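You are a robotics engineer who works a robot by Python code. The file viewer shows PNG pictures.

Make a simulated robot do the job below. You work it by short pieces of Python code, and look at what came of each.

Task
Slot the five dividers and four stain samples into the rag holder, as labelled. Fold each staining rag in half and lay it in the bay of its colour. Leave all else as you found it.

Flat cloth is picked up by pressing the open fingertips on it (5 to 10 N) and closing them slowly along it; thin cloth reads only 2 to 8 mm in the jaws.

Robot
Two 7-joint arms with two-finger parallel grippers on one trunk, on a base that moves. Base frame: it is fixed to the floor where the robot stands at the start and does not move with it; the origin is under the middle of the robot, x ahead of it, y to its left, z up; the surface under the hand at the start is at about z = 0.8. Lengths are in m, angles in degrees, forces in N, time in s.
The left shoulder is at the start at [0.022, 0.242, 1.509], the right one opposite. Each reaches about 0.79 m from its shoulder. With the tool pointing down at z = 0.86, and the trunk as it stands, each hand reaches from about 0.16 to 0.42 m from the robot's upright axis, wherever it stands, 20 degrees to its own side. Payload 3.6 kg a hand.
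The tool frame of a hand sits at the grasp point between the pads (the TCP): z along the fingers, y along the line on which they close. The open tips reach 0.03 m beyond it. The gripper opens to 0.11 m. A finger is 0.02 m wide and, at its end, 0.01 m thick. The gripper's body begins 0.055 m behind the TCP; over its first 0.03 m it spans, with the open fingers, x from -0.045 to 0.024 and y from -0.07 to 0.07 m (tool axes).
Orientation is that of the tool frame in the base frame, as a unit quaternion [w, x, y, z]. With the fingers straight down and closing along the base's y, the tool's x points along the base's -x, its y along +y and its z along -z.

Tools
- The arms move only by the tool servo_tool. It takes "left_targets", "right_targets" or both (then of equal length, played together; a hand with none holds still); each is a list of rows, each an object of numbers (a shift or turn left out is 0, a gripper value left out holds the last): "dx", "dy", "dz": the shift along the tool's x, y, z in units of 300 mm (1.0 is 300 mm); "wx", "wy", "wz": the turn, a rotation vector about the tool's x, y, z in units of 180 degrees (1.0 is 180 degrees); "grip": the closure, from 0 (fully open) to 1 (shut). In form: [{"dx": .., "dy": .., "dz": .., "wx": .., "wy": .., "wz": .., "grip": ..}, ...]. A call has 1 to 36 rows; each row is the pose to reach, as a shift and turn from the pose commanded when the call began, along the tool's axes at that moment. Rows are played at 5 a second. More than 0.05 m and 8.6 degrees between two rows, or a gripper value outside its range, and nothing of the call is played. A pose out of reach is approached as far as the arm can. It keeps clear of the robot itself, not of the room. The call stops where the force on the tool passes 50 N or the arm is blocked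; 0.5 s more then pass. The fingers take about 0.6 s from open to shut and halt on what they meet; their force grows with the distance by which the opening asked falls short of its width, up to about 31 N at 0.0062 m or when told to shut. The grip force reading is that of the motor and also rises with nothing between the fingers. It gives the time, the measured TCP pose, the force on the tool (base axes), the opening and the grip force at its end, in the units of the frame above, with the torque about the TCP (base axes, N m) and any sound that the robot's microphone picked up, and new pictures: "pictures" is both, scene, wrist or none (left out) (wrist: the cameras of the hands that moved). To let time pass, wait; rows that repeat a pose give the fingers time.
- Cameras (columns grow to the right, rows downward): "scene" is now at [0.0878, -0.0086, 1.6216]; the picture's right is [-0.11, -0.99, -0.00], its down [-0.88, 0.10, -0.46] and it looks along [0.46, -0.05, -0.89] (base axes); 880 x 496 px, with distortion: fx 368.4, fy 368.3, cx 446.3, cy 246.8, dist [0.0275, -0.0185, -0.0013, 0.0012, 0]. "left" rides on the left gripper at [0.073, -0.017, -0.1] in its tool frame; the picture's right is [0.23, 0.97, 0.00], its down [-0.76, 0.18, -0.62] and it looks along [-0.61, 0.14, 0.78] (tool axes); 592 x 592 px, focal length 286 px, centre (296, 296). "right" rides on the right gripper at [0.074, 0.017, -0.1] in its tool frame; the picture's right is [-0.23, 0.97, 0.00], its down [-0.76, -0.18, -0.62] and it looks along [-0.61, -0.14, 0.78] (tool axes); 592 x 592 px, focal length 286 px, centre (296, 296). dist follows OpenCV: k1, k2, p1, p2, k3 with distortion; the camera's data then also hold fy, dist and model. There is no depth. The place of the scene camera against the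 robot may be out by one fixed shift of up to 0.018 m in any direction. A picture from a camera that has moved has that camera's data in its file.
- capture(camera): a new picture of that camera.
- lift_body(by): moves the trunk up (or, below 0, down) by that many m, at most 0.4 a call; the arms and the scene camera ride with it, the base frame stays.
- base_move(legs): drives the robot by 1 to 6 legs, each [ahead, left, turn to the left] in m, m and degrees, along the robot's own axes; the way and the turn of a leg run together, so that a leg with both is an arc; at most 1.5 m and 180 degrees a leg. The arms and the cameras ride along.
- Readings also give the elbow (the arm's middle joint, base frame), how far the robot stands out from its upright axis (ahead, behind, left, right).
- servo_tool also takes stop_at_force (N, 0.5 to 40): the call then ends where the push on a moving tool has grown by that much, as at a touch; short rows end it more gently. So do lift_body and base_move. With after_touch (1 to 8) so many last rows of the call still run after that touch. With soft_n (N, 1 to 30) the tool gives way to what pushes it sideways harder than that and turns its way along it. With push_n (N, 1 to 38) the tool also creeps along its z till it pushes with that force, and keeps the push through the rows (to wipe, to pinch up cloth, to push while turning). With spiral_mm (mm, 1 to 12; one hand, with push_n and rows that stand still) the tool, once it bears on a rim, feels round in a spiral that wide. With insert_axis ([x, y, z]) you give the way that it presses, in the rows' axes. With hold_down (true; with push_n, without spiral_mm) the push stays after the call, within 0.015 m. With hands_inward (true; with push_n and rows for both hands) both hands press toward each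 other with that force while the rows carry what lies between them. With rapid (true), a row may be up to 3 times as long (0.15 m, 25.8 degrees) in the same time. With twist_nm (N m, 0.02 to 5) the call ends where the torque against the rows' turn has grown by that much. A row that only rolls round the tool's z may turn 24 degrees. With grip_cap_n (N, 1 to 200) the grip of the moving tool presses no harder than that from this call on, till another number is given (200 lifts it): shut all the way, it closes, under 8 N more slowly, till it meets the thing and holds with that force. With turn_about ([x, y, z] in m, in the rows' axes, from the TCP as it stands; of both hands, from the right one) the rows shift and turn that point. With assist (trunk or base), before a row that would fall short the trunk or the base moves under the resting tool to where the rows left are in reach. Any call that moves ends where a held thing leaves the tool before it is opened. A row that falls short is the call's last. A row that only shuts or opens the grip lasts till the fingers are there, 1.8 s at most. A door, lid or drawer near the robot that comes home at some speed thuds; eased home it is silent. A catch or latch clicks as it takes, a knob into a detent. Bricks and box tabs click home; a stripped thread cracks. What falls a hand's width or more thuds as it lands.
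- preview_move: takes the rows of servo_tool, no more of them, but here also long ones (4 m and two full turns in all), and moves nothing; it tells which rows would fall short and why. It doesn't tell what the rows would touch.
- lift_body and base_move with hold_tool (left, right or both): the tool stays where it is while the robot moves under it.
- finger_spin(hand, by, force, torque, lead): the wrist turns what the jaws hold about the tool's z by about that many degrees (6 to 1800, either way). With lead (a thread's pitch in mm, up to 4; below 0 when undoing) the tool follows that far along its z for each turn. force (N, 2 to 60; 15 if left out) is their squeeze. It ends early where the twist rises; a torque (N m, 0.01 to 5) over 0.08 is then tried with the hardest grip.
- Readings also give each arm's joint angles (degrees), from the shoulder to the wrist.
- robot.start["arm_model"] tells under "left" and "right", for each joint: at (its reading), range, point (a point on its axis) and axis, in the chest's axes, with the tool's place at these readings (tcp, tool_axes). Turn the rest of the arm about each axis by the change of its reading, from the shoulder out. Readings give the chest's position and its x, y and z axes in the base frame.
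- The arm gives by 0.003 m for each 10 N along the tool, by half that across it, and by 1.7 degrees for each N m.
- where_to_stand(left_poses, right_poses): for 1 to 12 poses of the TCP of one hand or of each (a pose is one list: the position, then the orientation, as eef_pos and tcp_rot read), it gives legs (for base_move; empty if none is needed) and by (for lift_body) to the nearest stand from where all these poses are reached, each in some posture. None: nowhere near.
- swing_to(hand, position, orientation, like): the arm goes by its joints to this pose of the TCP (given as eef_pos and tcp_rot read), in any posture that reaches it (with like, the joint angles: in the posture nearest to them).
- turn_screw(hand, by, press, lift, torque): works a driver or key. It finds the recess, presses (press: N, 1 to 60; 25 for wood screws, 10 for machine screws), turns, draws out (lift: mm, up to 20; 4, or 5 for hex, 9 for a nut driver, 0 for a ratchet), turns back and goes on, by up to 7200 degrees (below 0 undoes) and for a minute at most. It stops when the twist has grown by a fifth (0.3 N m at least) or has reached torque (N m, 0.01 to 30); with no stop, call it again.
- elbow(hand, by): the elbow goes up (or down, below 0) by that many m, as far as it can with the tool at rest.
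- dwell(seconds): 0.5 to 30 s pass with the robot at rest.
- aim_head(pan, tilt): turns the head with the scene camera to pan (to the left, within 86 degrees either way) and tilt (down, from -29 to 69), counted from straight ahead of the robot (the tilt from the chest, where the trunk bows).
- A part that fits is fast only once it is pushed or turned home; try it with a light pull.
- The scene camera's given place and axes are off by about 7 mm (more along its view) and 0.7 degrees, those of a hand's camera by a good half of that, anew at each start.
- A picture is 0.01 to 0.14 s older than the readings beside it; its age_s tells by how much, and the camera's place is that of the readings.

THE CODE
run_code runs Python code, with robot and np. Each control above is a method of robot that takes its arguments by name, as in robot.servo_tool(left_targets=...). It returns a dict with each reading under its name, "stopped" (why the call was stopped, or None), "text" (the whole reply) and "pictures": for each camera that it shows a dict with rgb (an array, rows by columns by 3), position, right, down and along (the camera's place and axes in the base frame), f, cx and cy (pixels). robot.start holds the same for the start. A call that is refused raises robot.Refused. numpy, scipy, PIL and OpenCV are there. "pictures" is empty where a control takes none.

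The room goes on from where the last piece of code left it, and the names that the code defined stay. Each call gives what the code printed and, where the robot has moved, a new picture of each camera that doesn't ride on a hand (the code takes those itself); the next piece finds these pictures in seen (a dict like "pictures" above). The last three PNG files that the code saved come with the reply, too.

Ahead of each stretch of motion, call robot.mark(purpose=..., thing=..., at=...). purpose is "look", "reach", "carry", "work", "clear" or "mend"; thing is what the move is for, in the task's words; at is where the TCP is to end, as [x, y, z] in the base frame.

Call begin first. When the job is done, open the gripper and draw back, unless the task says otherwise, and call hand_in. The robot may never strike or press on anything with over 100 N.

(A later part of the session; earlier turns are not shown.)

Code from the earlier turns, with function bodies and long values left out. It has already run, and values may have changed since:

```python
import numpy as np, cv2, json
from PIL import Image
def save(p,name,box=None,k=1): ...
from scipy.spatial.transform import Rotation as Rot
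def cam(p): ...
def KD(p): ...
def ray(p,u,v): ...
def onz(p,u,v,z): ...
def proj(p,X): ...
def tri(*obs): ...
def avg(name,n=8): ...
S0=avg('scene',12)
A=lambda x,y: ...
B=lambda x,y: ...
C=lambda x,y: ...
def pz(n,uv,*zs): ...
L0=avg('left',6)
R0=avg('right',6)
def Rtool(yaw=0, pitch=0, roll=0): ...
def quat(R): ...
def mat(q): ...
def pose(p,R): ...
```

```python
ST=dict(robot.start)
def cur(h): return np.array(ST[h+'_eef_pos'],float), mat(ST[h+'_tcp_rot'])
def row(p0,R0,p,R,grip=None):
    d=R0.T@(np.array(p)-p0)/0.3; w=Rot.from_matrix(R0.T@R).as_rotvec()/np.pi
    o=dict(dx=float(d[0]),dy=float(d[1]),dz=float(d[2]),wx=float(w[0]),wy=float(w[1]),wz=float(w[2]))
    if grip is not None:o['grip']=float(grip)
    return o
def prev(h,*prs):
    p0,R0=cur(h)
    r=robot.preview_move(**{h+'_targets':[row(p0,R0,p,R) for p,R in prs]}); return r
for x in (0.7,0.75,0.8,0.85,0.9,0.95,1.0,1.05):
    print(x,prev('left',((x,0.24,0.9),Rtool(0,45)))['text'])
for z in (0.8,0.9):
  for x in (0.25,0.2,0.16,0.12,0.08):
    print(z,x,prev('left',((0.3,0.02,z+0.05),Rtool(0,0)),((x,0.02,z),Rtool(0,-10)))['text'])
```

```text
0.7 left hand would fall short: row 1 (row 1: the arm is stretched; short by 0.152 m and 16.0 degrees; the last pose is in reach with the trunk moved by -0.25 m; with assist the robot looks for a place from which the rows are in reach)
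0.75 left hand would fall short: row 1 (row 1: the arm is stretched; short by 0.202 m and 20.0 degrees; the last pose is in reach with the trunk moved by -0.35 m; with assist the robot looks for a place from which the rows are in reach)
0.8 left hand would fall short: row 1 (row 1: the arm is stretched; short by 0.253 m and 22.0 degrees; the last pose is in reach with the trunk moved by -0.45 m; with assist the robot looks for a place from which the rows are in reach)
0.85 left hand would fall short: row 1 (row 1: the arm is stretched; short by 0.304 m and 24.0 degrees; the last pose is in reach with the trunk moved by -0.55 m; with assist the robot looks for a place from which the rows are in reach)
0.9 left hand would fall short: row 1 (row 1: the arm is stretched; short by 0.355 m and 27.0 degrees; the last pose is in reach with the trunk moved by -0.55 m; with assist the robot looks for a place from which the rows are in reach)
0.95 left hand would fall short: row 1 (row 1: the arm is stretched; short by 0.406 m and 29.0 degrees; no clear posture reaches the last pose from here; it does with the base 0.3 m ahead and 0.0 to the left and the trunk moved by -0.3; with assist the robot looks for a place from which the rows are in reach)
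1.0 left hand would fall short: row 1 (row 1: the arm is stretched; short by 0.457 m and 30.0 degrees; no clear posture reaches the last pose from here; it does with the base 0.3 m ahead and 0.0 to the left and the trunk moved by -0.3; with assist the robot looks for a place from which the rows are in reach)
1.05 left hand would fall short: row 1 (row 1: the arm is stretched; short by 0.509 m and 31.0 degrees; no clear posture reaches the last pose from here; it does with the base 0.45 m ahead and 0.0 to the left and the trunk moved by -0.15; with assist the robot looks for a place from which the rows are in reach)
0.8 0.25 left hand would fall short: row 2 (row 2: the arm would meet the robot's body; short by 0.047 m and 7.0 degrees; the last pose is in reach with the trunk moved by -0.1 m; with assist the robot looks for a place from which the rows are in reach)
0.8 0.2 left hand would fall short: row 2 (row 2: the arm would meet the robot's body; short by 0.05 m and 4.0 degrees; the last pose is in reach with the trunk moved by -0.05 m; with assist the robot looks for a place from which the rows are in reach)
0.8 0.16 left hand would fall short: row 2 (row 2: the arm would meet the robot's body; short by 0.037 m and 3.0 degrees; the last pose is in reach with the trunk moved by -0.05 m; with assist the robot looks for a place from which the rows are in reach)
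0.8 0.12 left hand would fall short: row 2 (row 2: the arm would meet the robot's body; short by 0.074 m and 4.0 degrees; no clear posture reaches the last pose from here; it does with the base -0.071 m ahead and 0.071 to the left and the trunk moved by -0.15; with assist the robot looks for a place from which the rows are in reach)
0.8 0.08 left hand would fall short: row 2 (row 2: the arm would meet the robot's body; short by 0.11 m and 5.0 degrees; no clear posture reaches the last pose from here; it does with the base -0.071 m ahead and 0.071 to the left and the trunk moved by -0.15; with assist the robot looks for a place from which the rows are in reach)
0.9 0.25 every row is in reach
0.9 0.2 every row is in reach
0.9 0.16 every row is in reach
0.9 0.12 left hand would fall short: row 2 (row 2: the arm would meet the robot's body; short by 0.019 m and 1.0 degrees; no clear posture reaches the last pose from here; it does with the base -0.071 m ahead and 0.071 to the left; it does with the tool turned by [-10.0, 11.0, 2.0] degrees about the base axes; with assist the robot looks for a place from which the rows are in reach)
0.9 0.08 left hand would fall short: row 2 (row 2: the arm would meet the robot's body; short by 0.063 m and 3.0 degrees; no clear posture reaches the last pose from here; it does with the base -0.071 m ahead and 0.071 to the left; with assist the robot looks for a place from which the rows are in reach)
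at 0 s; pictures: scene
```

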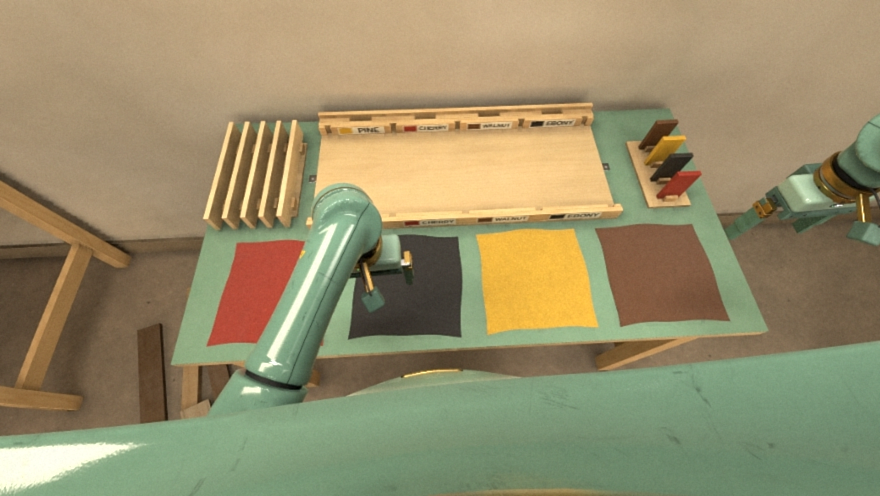

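```python
save(S0,'a.png',(0,170,440,440),3.5)
save(S0,'b.png',(440,200,880,400),3.5)
for n,uv in dict(sawfoot=(130,262),sawfoot2=(78,405),plank1=(160,324),plank1b=(166,420),plank2=(232,372),legLfoot=(318,384),legRfoot=(599,368),legRfoot2=(612,370),wall=(150,256),wallR=(745,222)).items(): pz(n,uv,0)
pz('base front',(432,370),.2,.3,.4)
AM=robot.start['arm_model']
def fk(h,q,full=False):
    m=AM[h]; T=np.eye(4); pts=[]
    for i in range(7):
        a=np.array(m['axis'][i]);a=a/np.linalg.norm(a);p=np.array(m['point'][i])
        pts.append((T@np.r_[p,1])[:3])
        Ri=Rot.from_rotvec(a*np.radians(q[i]-m['at'][i])).as_matrix()
        Ti=np.eye(4);Ti[:3,:3]=Ri;Ti[:3,3]=p-Ri@p;T=T@Ti
    tcp=(T@np.r_[m['tcp'],1])[:3];R=T[:3,:3]@np.array(m['tool_axes']).T
    return (tcp,R,np.array(pts)) if full else (tcp,R)
for e in (2,10,20,30,45,60,90,120,144):
    q=list(AM['left']['at']);q[3]=e
    t,R,pts=fk('left',q,True);print(e,np.linalg.norm(pts[5]-pts[1]).round(3))
for z in (0.9,):
  for x in np.arange(0.66,0.94,0.02):
    r=robot.where_to_stand(left_poses=[pose((x,0.24,z),Rtool(0,45))]);print(round(x,2),r['text'].replace('\n',' '),prev('left',((x,0.24,z),Rtool(0,45)))['text'].split(';')[2])
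```

```text
sawfoot [[1.0038, 1.424, 0.0]]
sawfoot2 [[0.3656, 1.4611, 0.0]]
plank1 [[0.675, 1.2071, 0.0]]
plank1b [[0.2728, 1.0901, 0.0]]
plank2 [[0.431, 0.8585, 0.0]]
legLfoot [[0.3428, 0.4987, 0.0]]
legRfoot [[0.2791, -0.6756, 0.0]]
legRfoot2 [[0.2655, -0.7271, 0.0]]
wall [[1.0267, 1.3365, -0.0]]
wallR [[0.8949, -1.6179, -0.0]]
base front [[0.3141, 0.0203, 0.2], [0.2982, 0.0182, 0.3], [0.2822, 0.0162, 0.4]]
2 0.601
10 0.603
20 0.601
30 0.595
45 0.577
60 0.549
90 0.466
120 0.351
144 0.242
0.66 legs: [] by: -0.4  the last pose is in reach with the trunk moved by -0.2 m
0.68 legs: [] by: -0.4  the last pose is in reach with the trunk moved by -0.25 m
0.7 legs: [] by: -0.4  the last pose is in reach with the trunk moved by -0.25 m
0.72 legs: [[0.075, 0.0, 0.0]] by: -0.3  the last pose is in reach with the trunk moved by -0.3 m
0.74 legs: [] by: -0.5  the last pose is in reach with the trunk moved by -0.35 m
0.76 legs: [] by: -0.5  the last pose is in reach with the trunk moved by -0.35 m
0.78 legs: [[0.075, 0.0, 0.0]] by: -0.4  the last pose is in reach with the trunk moved by -0.4 m
0.8 legs: [[0.15, 0.0, 0.0]] by: -0.3  the last pose is in reach with the trunk moved by -0.45 m
0.82 legs: [[0.075, 0.0, 0.0], [0.0, 0.0, -15.0]] by: -0.4  the last pose is in reach with the trunk moved by -0.5 m
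0.84 legs: [[0.075, 0.0, 0.0], [0.0, 0.0, -15.0]] by: -0.4  the last pose is in reach with the trunk moved by -0.55 m
0.86 legs: [[0.15, 0.0, 0.0], [0.0, 0.0, -15.0]] by: -0.3  the last pose is in reach with the trunk moved by -0.45 m
0.88 legs: [[0.075, 0.0, 0.0], [0.0, 0.0, -30.0]] by: -0.4  the last pose is in reach with the trunk moved by -0.5 m
0.9 legs: [[0.15, 0.0, 0.0], [0.0, 0.0, -30.0]] by: -0.3  the last pose is in reach with the trunk moved by -0.55 m
0.92 legs: [[0.15, 0.075, 0.0], [0.0, 0.0, -30.0]] by: -0.3  no clear posture reaches the last pose from here
at 0 s; pictures: scene, a.png, b.png
```

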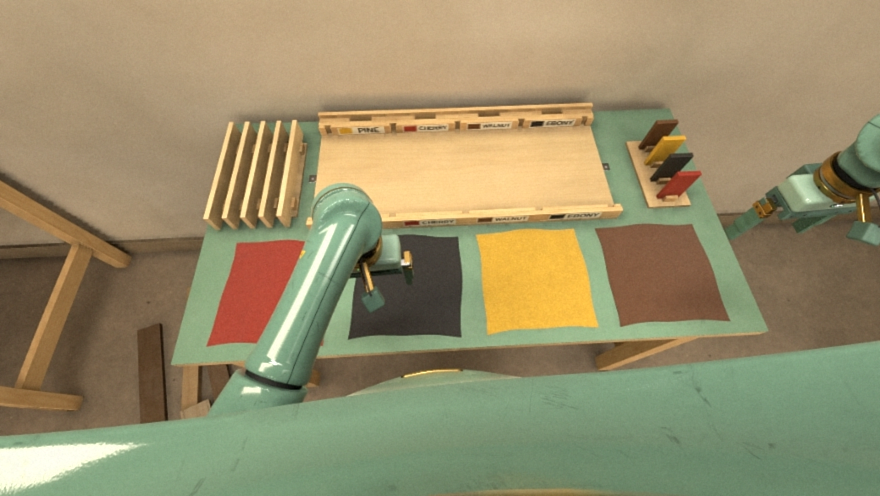

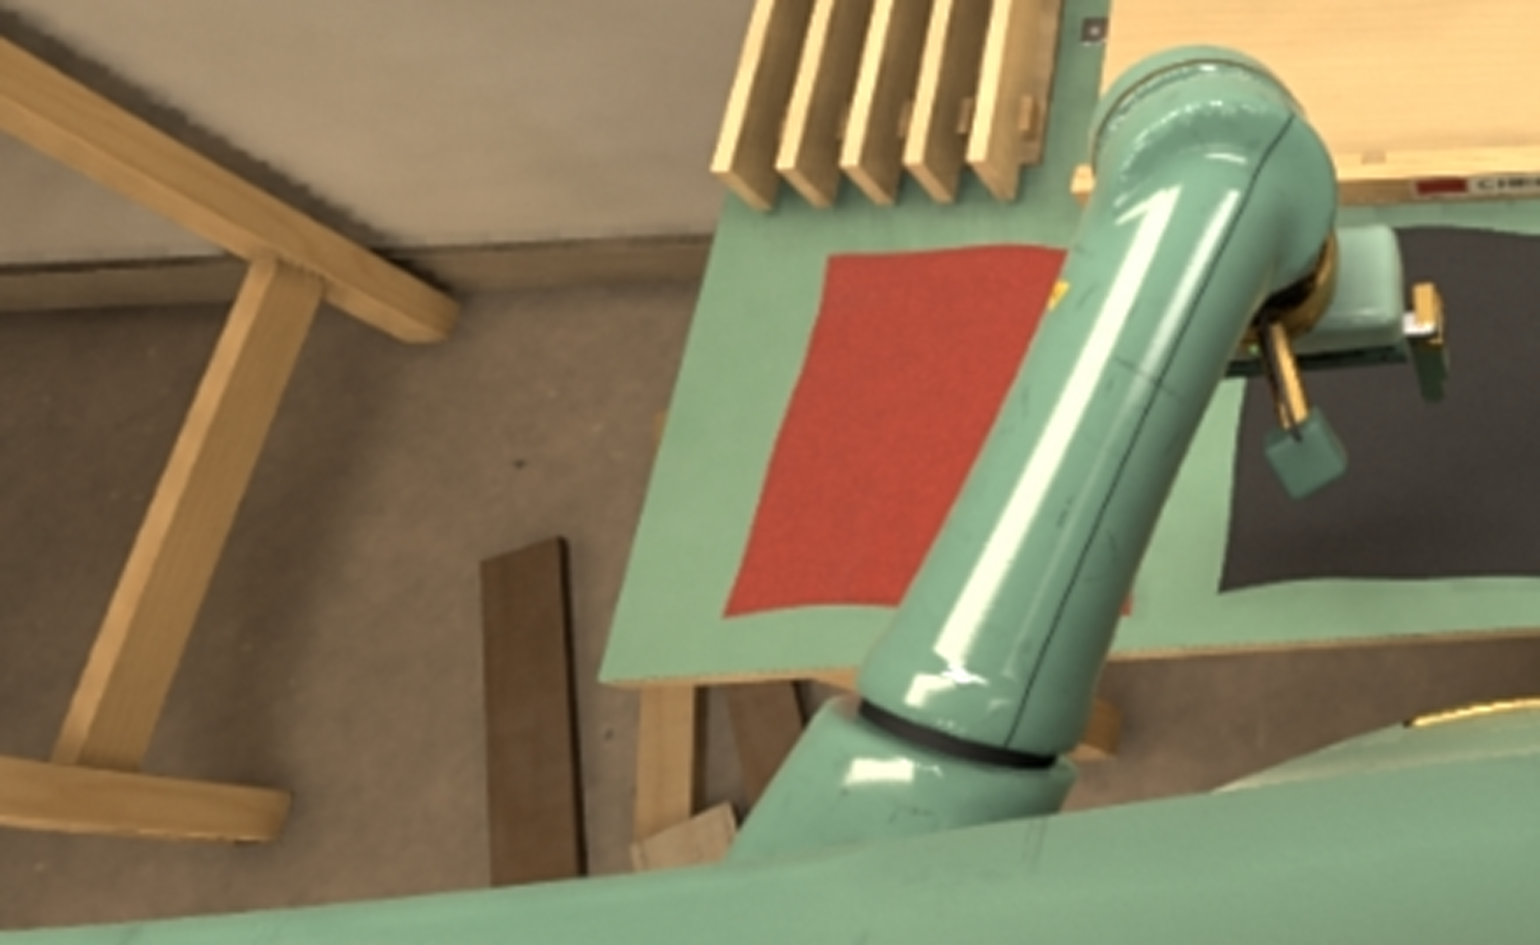

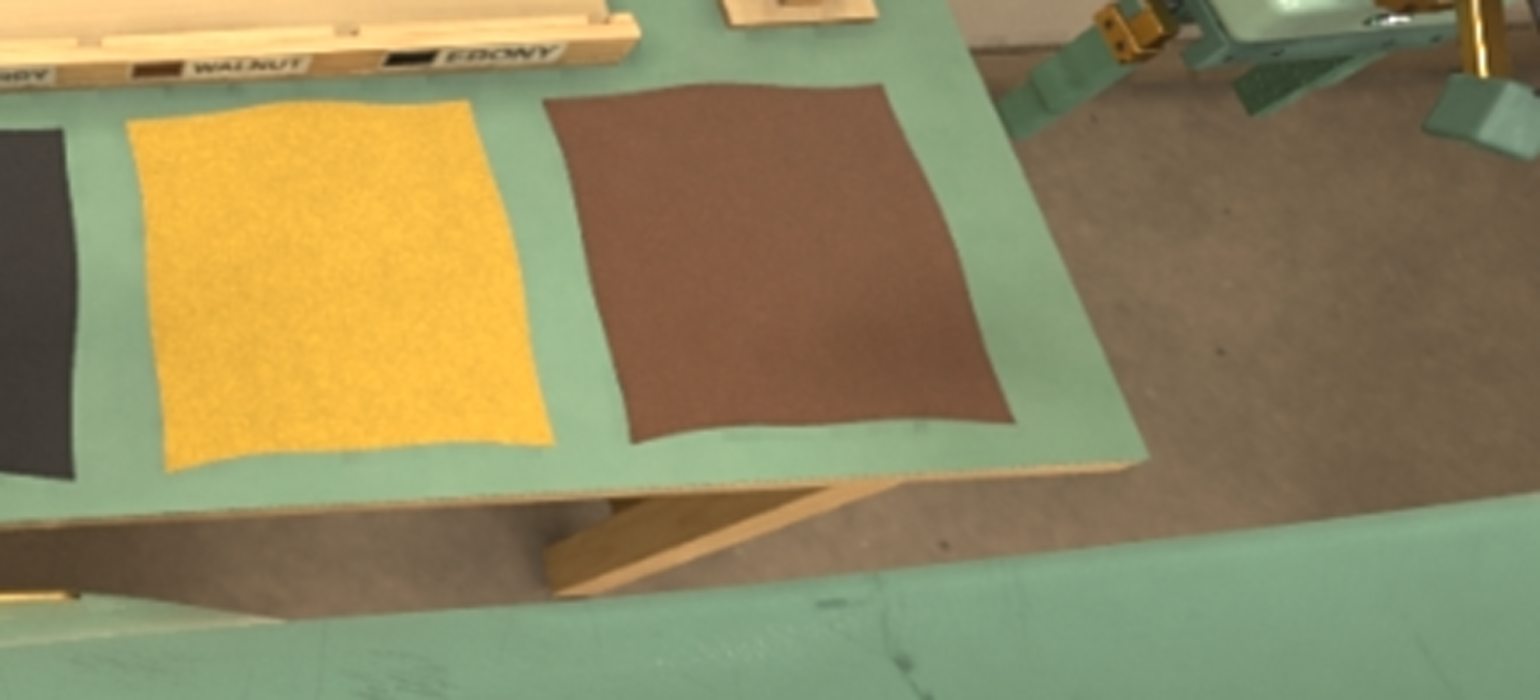

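```python
def upd(r,show=True):
    for k,v in r.items():
        if k not in('pictures','text'): ST[k]=v
    if show: print(r['text'])
    return r
robot.mark(purpose='reach',thing='dividers in their rack',at=[0.3395,0.093,1.0314])
r=upd(robot.lift_body(by=-0.35,hold_tool='both'))
```

```text
clock: 0.9
left_eef_pos: [0.3394, 0.0925, 1.0314]
left_tcp_rot: [0.002, -0.003, 1.0, 0.003]
left_ft_force: [-0.1, 0.2, 0.3]
left_torque: [-0.04, -0.01, 0.0]
left_width: 0.11
left_gripper_force: 0.1
left_joint angles: [5.4, -3.5, -24.2, 95.3, 43.4, -126.6, 69.3]
left_elbow: [0.0761, 0.211, 1.1929]
left hand out of reach, approached as far as the arm can: row 1
right_eef_pos: [0.3359, -0.58, 1.0997]
right_tcp_rot: [-0.001, 0.001, 1.0, -0.002]
right_ft_force: [0.1, 0.1, 0.0]
right_torque: [-0.01, 0.01, -0.01]
right_width: 0.11
right_gripper_force: 0.1
right_joint angles: [17.4, 73.9, -38.2, 77.0, 100.8, -79.4, 19.8]
right_elbow: [0.074, -0.536, 1.4069]
trunk travel left (down, up): [-0.614, 0.149]
robot x, y, heading: [0.002, -0.0031, 0.0]
stands out: [0.39, 0.28, 0.3, 0.65]
chest position: [0.0024, -0.0002, 1.5001]
chest axes: [[1.0, 0.0, -0.0058], [0.0, 1.0, 0.0003], [0.0058, -0.0003, 1.0]]
head pan, tilt: [-6.3, 62.6]
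at 1 s; pictures: scene
```

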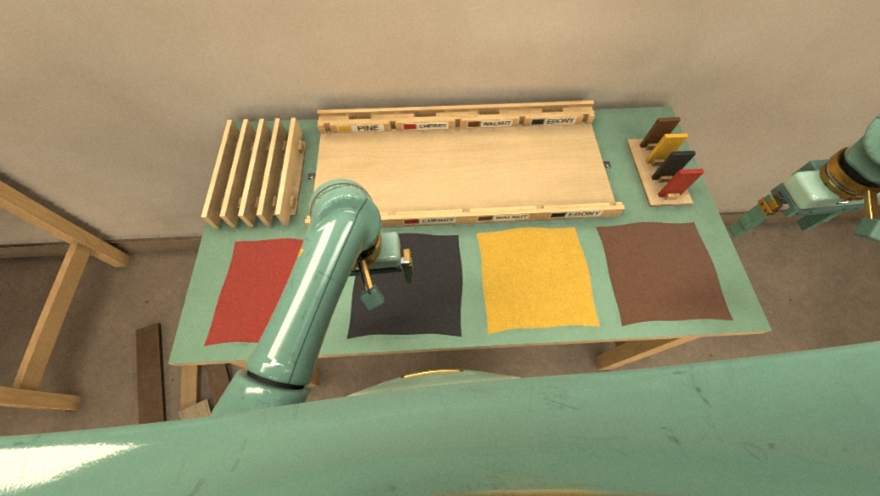

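```python
from scipy.optimize import least_squares
def chest(): return np.array(ST['chest position']),np.array(ST['chest axes']).T
def ik(h,p,R,q0,ch=None,w=0.02):
    c,Rc=ch if ch is not None else chest()
    pl=Rc.T@(np.array(p)-c);Rl=Rc.T@R
    rg=np.array(AM[h]['range']);q0=np.clip(np.array(q0,float),rg[:,0]+3.1,rg[:,1]-3.1)
    def f(q):
        t,Rr=fk(h,q);return np.r_[(t-pl)*1000,Rot.from_matrix(Rl.T@Rr).as_rotvec()*300,(q-q0)*w]
    s=least_squares(f,q0,bounds=(rg[:,0]+3,rg[:,1]-3));e=f(s.x)
    el=c+Rc@fk(h,s.x,True)[2][3]
    return s.x,np.linalg.norm(e[:3]),np.degrees(np.linalg.norm(e[3:6])/300),el
q=ST['right_joint angles'];p,R=cur('right')
for dz in np.arange(0,0.36,0.05):
    q,e,a,el=ik('right',p,R,q,(np.array([0.002,0,1.5-dz]),np.eye(3)));print(dz.round(2),q.round(0),round(e,1),round(a,1),el)
from scipy.spatial.transform import Slerp
def sim(h,wps,q=None,ch=None,n=4):
    q=ST[h+'_joint angles'] if q is None else q
    p0,R0_=cur(h)
    for p,R in wps:
        sl=Slerp([0,1],Rot.from_matrix([R0_,R]))
        for t in np.linspace(0,1,n+1)[1:]:
            q,e,a,el=ik(h,p0+(np.array(p)-p0)*t,sl(t).as_matrix(),q,ch)
        print(np.array(p),q.round(0),round(e,1),round(a,1),el);p0,R0_=np.array(p),R
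    return q
sim('left',[((0.6,0.3,1.35),Rtool(-3,28))])
print(prev('left',((0.6,0.3,1.35),Rtool(-3,28)))['text'])
sim('right',[((0.45,-0.5,1.4),Rtool(-10,35))])
print(prev('right',((0.45,-0.5,1.4),Rtool(-10,35)))['text'])
```

```text
0.0 [ 17.  74. -38.  76. 101. -80.  20.] 0.0 0.0 [ 0.0751 -0.5355  1.4064]
0.05 [ 18.  80. -37.  83. 106. -84.  23.] 0.0 0.0 [ 0.0666 -0.5454  1.3891]
0.1 [ 20.  85. -36.  87. 112. -89.  27.] 0.0 0.0 [ 0.0591 -0.5508  1.3679]
0.15 [ 23.  89. -33.  90. 118. -96.  30.] 0.0 0.0 [ 0.0525 -0.553   1.3403]
0.2 [  26.   91.  -29.   91.  124. -106.   34.] 0.0 0.0 [ 0.0483 -0.5535  1.3038]
0.25 [  31.   90.  -24.   91.  131. -120.   42.] 0.0 0.0 [ 0.0501 -0.5534  1.2547]
0.3 [  44.   86.  -25.   89.  141. -142.   56.] 0.0 0.0 [ 0.0642 -0.5517  1.1947]
0.35 [  82.   84.  -55.   85.  158. -161.   71.] 0.0 0.0 [ 0.0794 -0.5492  1.1595]
[0.6  0.3  1.35] [  53.   10.   -0.   81.   61. -135.   47.] 0.0 0.0 [0.2848 0.2935 1.3374]
every row is in reach
[ 0.45 -0.5   1.4 ] [ 38.  83. -23. 107.  98. -89.  57.] 0.0 0.0 [ 0.0722 -0.5501  1.4792]
every row is in reach
at 1 s; pictures: scene
```

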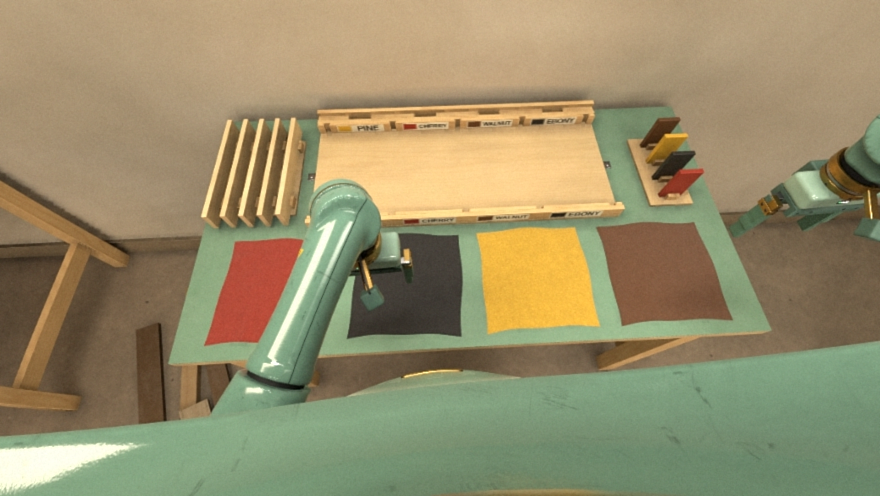

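```python
GR={'left':0.0,'right':0.0}
def gw(w): return float(np.clip(1-w/0.11,0,1))
def dense(h,wps,blend=0.03,start=None):
    # wps: (p,R[,grip]); returns finely sampled, corner-rounded path
    p0,R0_=cur(h) if start is None else start
    P=[p0];Rs=[R0_];G=[GR[h]]
    for w in wps:
        P.append(np.array(w[0],float));Rs.append(w[1] if w[1] is not None else Rs[-1]);G.append(w[2] if len(w)>2 and w[2] is not None else G[-1])
    P=np.array(P);L=[max(np.linalg.norm(P[i+1]-P[i]),Rot.from_matrix(Rs[i].T@Rs[i+1]).magnitude()*0.34,1e-4) for i in range(len(P)-1)]
    s=np.r_[0,np.cumsum(L)];sl=Slerp(s,Rot.from_matrix(np.array(Rs)))
    def at(u):
        u=float(np.clip(u,0,s[-1]));p=np.array([np.interp(u,s,P[:,k]) for k in range(3)])
        for i in range(1,len(s)-1):
            b=min(blend,L[i-1]/2,L[i]/2)
            if b>0 and abs(u-s[i])<b:
                t=(u-s[i]+b)/(2*b);a0=P[i]+(P[i-1]-P[i])*b/L[i-1];a1=P[i]+(P[i+1]-P[i])*b/L[i]
                p=(1-t)**2*a0+2*t*(1-t)*P[i]+t*t*a1
        return p,sl(u).as_matrix(),float(np.interp(u,s,G))
    return at,s[-1]
def prof(n,ease=True):
    if not ease or n<4: return np.arange(1,n+1)/n
    v=np.ones(n);v[0]=.5;v[-1]=.35;v[-2]=.75
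    return np.cumsum(v)/v.sum()
def plan(left=None,right=None,step=0.04,blend=0.03,ease=True,hold=0,nmin=1):
    D={h:dense(h,w,blend) for h,w in (('left',left),('right',right)) if w}
    Lm=max(d[1] for d in D.values());n=max(nmin,int(np.ceil(Lm/step-1e-6)))
    while np.diff(np.r_[0,prof(n,ease)]).max()*Lm>step*1.001:n+=1
    out={}
    for h,(at,L) in D.items():
        out[h]=[at(u*L) for u in prof(n,ease)];out[h]+= [out[h][-1]]*hold
    return out
def play(pl,show=True,check=True,**kw):
    args={}
    for h,ps in pl.items():
        p0,R0_=cur(h);args[h+'_targets']=[row(p0,R0_,p,R,g) for p,R,g in ps]
    if check:
        t=robot.preview_move(**args)['text']
        if 'fall short' in t: print('PREVIEW:',t);raise RuntimeError('falls short')
    r=robot.servo_tool(**args,**kw);upd(r,False)
    for h,ps in pl.items():GR[h]=ps[-1][2]
    if show: brief(r,list(pl))
    return r
def ypr(R):
    e=Rot.from_matrix(R@Rtool().T).as_euler('ZXY',degrees=True);return np.array([e[0],-e[2],e[1]]).round(2)
KEYS=None
def brief(r,hs=('left','right')):
    for h in hs:
        print(h,'p',r[h+'_eef_pos'],'ypr',ypr(mat(r[h+'_tcp_rot'])),'F',r[h+'_ft_force'],'T',r[h+'_torque'],'w',r[h+'_width'],'gf',r[h+'_gripper_force'],'q',r[h+'_joint angles'],'el',r[h+'_elbow'])
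    std=('clock','left_','right_','trunk travel','robot x','stands out','chest ','head pan')
    ex=[l for l in r['text'].split('\n') if not l.startswith(std)]
    print('t',r.get('clock'),'stopped',r['stopped'],'base',r.get('robot x, y, heading'),'chest',r.get('chest position'),ex)
def go(left=None,right=None,step=0.04,blend=0.03,ease=True,hold=0,nmin=1,**kw):
    return play(plan(left,right,step,blend,ease,hold,nmin),**kw)
robot.mark(purpose='reach',thing='dividers in their rack',at=[0.58,0.35,1.03])
r=go(left=[((0.58,0.35,1.37),Rtool(-3,32),gw(0.034))],right=[((0.45,-0.5,1.4),Rtool(-10,35))],step=0.045)
r=upd(robot.lift_body(by=-0.34))
```

```text
left p [0.5812, 0.3506, 1.3698] ypr [-3.08 31.69  0.04] F [-0.1, 0.1, -0.3] T [-0.03, -0.03, -0.01] w 0.0337 gf 0.1 q [51.1, 13.4, 6.0, 87.6, 65.7, -138.6, 44.0] el [0.2751, 0.3168, 1.332]
right p [0.4502, -0.4991, 1.4] ypr [-10.02  34.95  -0.1 ] F [0.0, 0.0, 0.0] T [0.01, -0.01, -0.01] w 0.11 gf 0.0 q [36.2, 82.7, -20.9, 107.3, 98.1, -90.6, 57.0] el [0.0731, -0.5502, 1.4759]
t 4.0 stopped None base [0.002, -0.0031, 0.0] chest [0.0027, -0.0, 1.5006] ["left joints allow a turn about the tool's z of: [220.0, -190.0]", "right joints allow a turn about the tool's z of: [110.0, -230.0]"]
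clock: 8.8
left_eef_pos: [0.5809, 0.3507, 1.0302]
left_tcp_rot: [0.275, 0.025, 0.961, -0.006]
left_ft_force: [0.0, 0.3, -0.1]
left_torque: [-0.04, -0.02, -0.03]
left_width: 0.0337
left_gripper_force: 0.0
left_joint angles: [52.6, 26.9, -1.8, 103.9, 89.9, -146.8, 65.7]
left_elbow: [0.2918, 0.382, 0.9738]
right_eef_pos: [0.4503, -0.4987, 1.0602]
right_tcp_rot: [0.3, 0.084, 0.95, -0.028]
right_ft_force: [0.1, 0.2, 0.2]
right_torque: [-0.01, 0.02, -0.02]
right_width: 0.11
right_gripper_force: 0.0
right_joint angles: [33.9, 111.9, -27.8, 118.5, 101.3, -56.9, 51.9]
right_elbow: [0.0631, -0.5359, 1.264]
trunk travel left (down, up): [-0.274, 0.489]
robot x, y, heading: [0.002, -0.0031, 0.0]
stands out: [0.6, 0.28, 0.45, 0.61]
chest position: [0.0623, -0.0004, 1.1615]
chest axes: [[0.9852, 0.0, -0.1717], [0.0001, 1.0, 0.0002], [0.1717, -0.0002, 0.9852]]
head pan, tilt: [-6.3, 62.6]
at 9 s; pictures: scene
```

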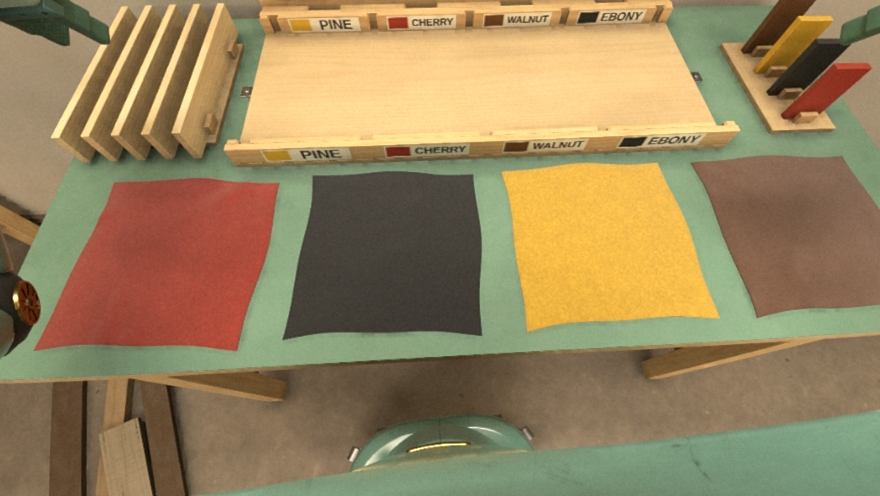

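```python
S1=avg('scene',10);L1=avg('left',6);R1=avg('right',6)
print({k:v for k,v in S1.items() if k!='rgb'})
for uv in [(440,455),(200,495),(870,410),(440,357),(440,416)]: print(uv,onz(S1,*uv,0.8))
robot.mark(purpose='look',thing='rag holder and dividers',at=ST['left_eef_pos'])
r=upd(robot.aim_head(pan=-3,tilt=33),False)
S2=avg('scene',12)
save(L1,'a.png',k=2);save(R1,'b.png',k=2);save(S2,'c.png',k=2)
```

```text
{'position': array([ 0.1653, -0.0086,  1.2714]), 'right': array([-0.1091, -0.994 , -0.0002]), 'down': array([-0.8831,  0.097 , -0.4589]), 'along': array([ 0.4562, -0.0499, -0.8885]), 'f': 368.4, 'cx': 446.3, 'cy': 246.8, 'fy': 368.3, 'dist': array([ 0.0275, -0.0185, -0.0013,  0.0012,  0.    ]), 'model': 'radial', 'age_s': 0.079}
(440, 455) [0.1493 0.0004 0.8   ]
(200, 495) [0.1403 0.258  0.8   ]
(870, 410) [ 0.1387 -0.5035  0.8   ]
(440, 357) [ 0.2545 -0.0104  0.8   ]
(440, 416) [ 0.1883 -0.0036  0.8   ]
at 10 s; pictures: scene, a.png, b.png, c.png
```

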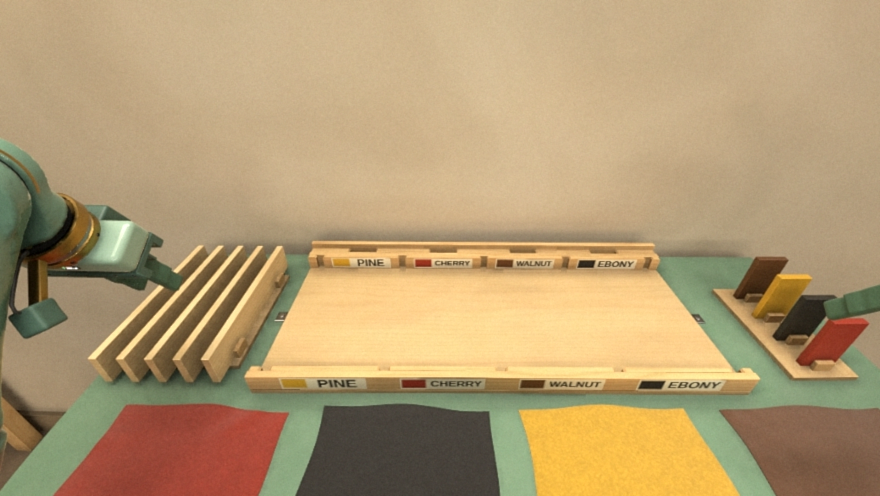

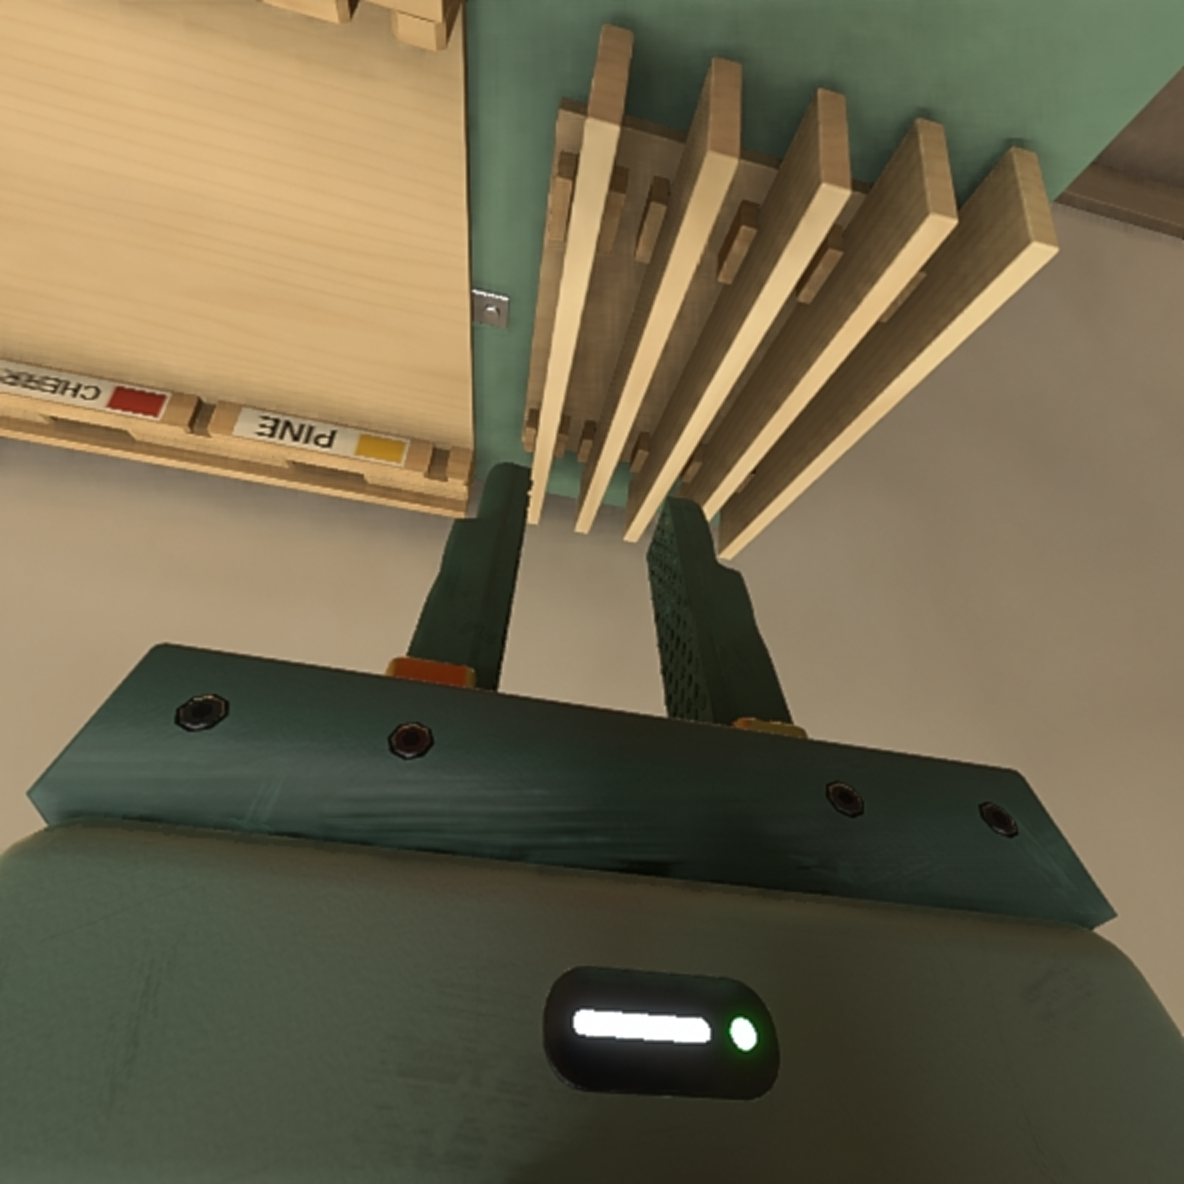

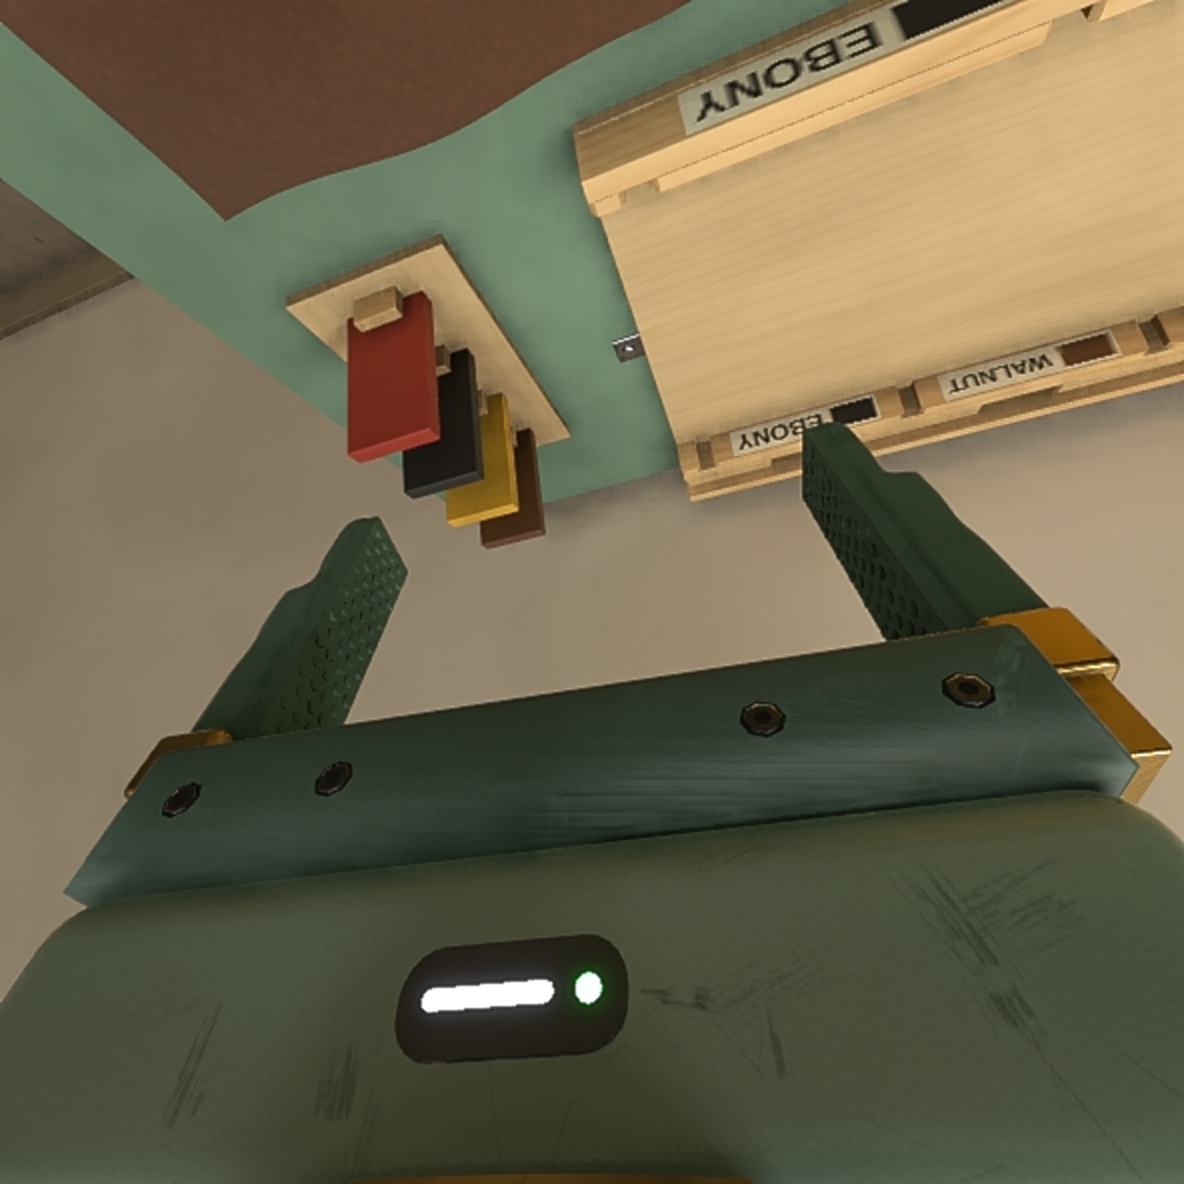

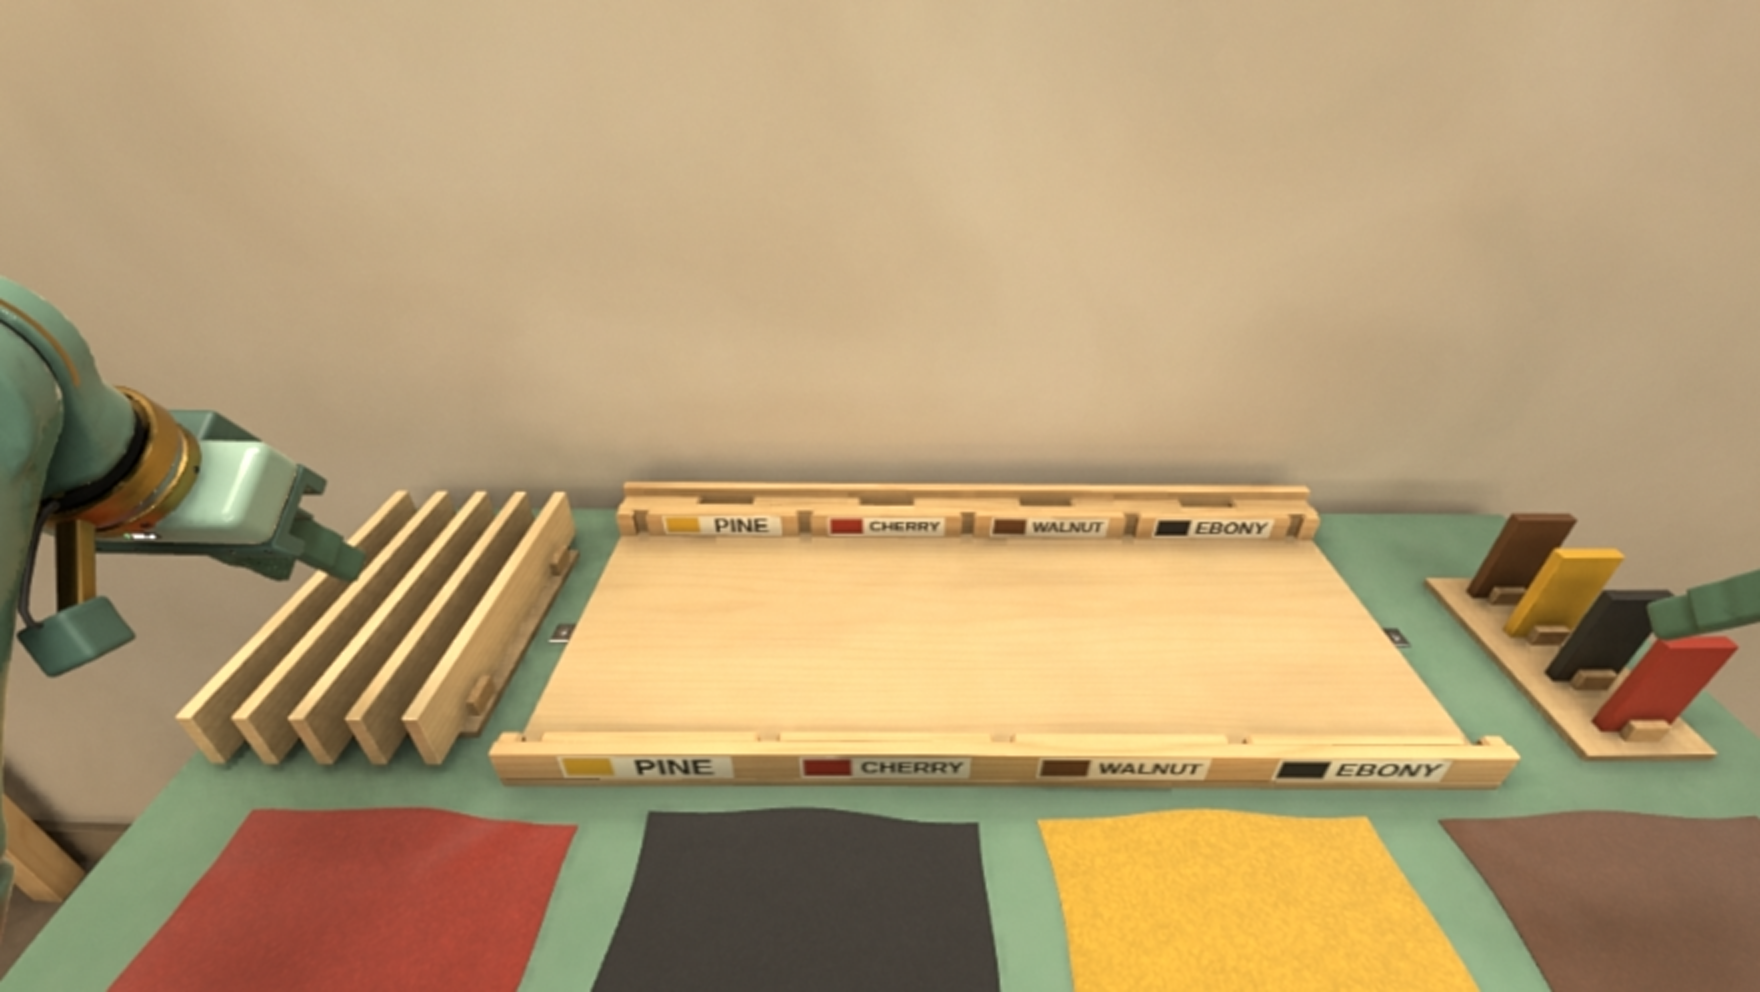

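```python
def zoom(p,box,k,name=None,marks=None,segs=None,grid=10,gain=1.0):
    im=np.asarray(p['rgb']).astype(np.float32)
    H,W=im.shape[:2];x0,y0,x1,y1=[int(round(b)) for b in box];x0=max(x0,0);y0=max(y0,0);x1=min(x1,W);y1=min(y1,H)
    c=cv2.resize(im[y0:y1,x0:x1],None,fx=k,fy=k,interpolation=cv2.INTER_CUBIC)
    if gain!=1: c=(c-c.mean())*gain+128
    c=np.ascontiguousarray(np.clip(c,0,255).astype(np.uint8))
    T=lambda u,v:((u-x0+.5)*k-.5,(v-y0+.5)*k-.5)
    Ti=lambda u,v:tuple(int(round(a*16)) for a in T(u,v))
    if grid:
        for u in range((x0//grid+1)*grid,x1,grid):
            x=int(round(T(u,0)[0]));cv2.line(c,(x,0),(x,8),(0,0,255),1);cv2.putText(c,str(u),(x-12,20),0,.38,(0,0,255),1)
        for v in range((y0//grid+1)*grid,y1,grid):
            y=int(round(T(0,v)[1]));cv2.line(c,(0,y),(8,y),(0,0,255),1);cv2.putText(c,str(v),(10,y+4),0,.38,(0,0,255),1)
    if marks is not None:
        for u,v in np.atleast_2d(marks):
            if abs(u)<5000 and abs(v)<5000: cv2.circle(c,Ti(u,v),40,(255,0,255),1,cv2.LINE_AA,4)
    if segs is not None:
        for sg in segs:
            col=sg[2] if len(sg)>2 else (0,255,255)
            X=np.linspace(sg[0],sg[1],12);cc,M=cam(p);X=X[((X-cc)@M[2])>0.02]
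            if len(X)<2:continue
            uv=proj(p,X)
            for a,b in zip(uv[:-1],uv[1:]):
                if np.abs(a).max()<3000 and np.abs(b).max()<3000: cv2.line(c,Ti(*a),Ti(*b),col,1,cv2.LINE_AA,4)
    if name: Image.fromarray(c).save(name)
    return c
def stack(ims,name,vert=True):
    if vert:
        w=max(i.shape[1] for i in ims);o=np.vstack([np.pad(i,((0,4),(0,w-i.shape[1]),(0,0))) for i in ims])
    else:
        h=max(i.shape[0] for i in ims);o=np.hstack([np.pad(i,((0,h-i.shape[0]),(0,4),(0,0))) for i in ims])
    Image.fromarray(o).save(name)
stack([zoom(L1,(80,185,250,270),8),zoom(L1,(110,0,280,40),8)],'a.png')
stack([zoom(R1,(275,50,365,120),8),zoom(R1,(500,0,592,40),8)],'b.png')
stack([zoom(R1,(330,170,500,260),8),zoom(R1,(470,140,592,220),8)],'c.png')
```

```text
at 10 s; pictures: a.png, b.png, c.png
```

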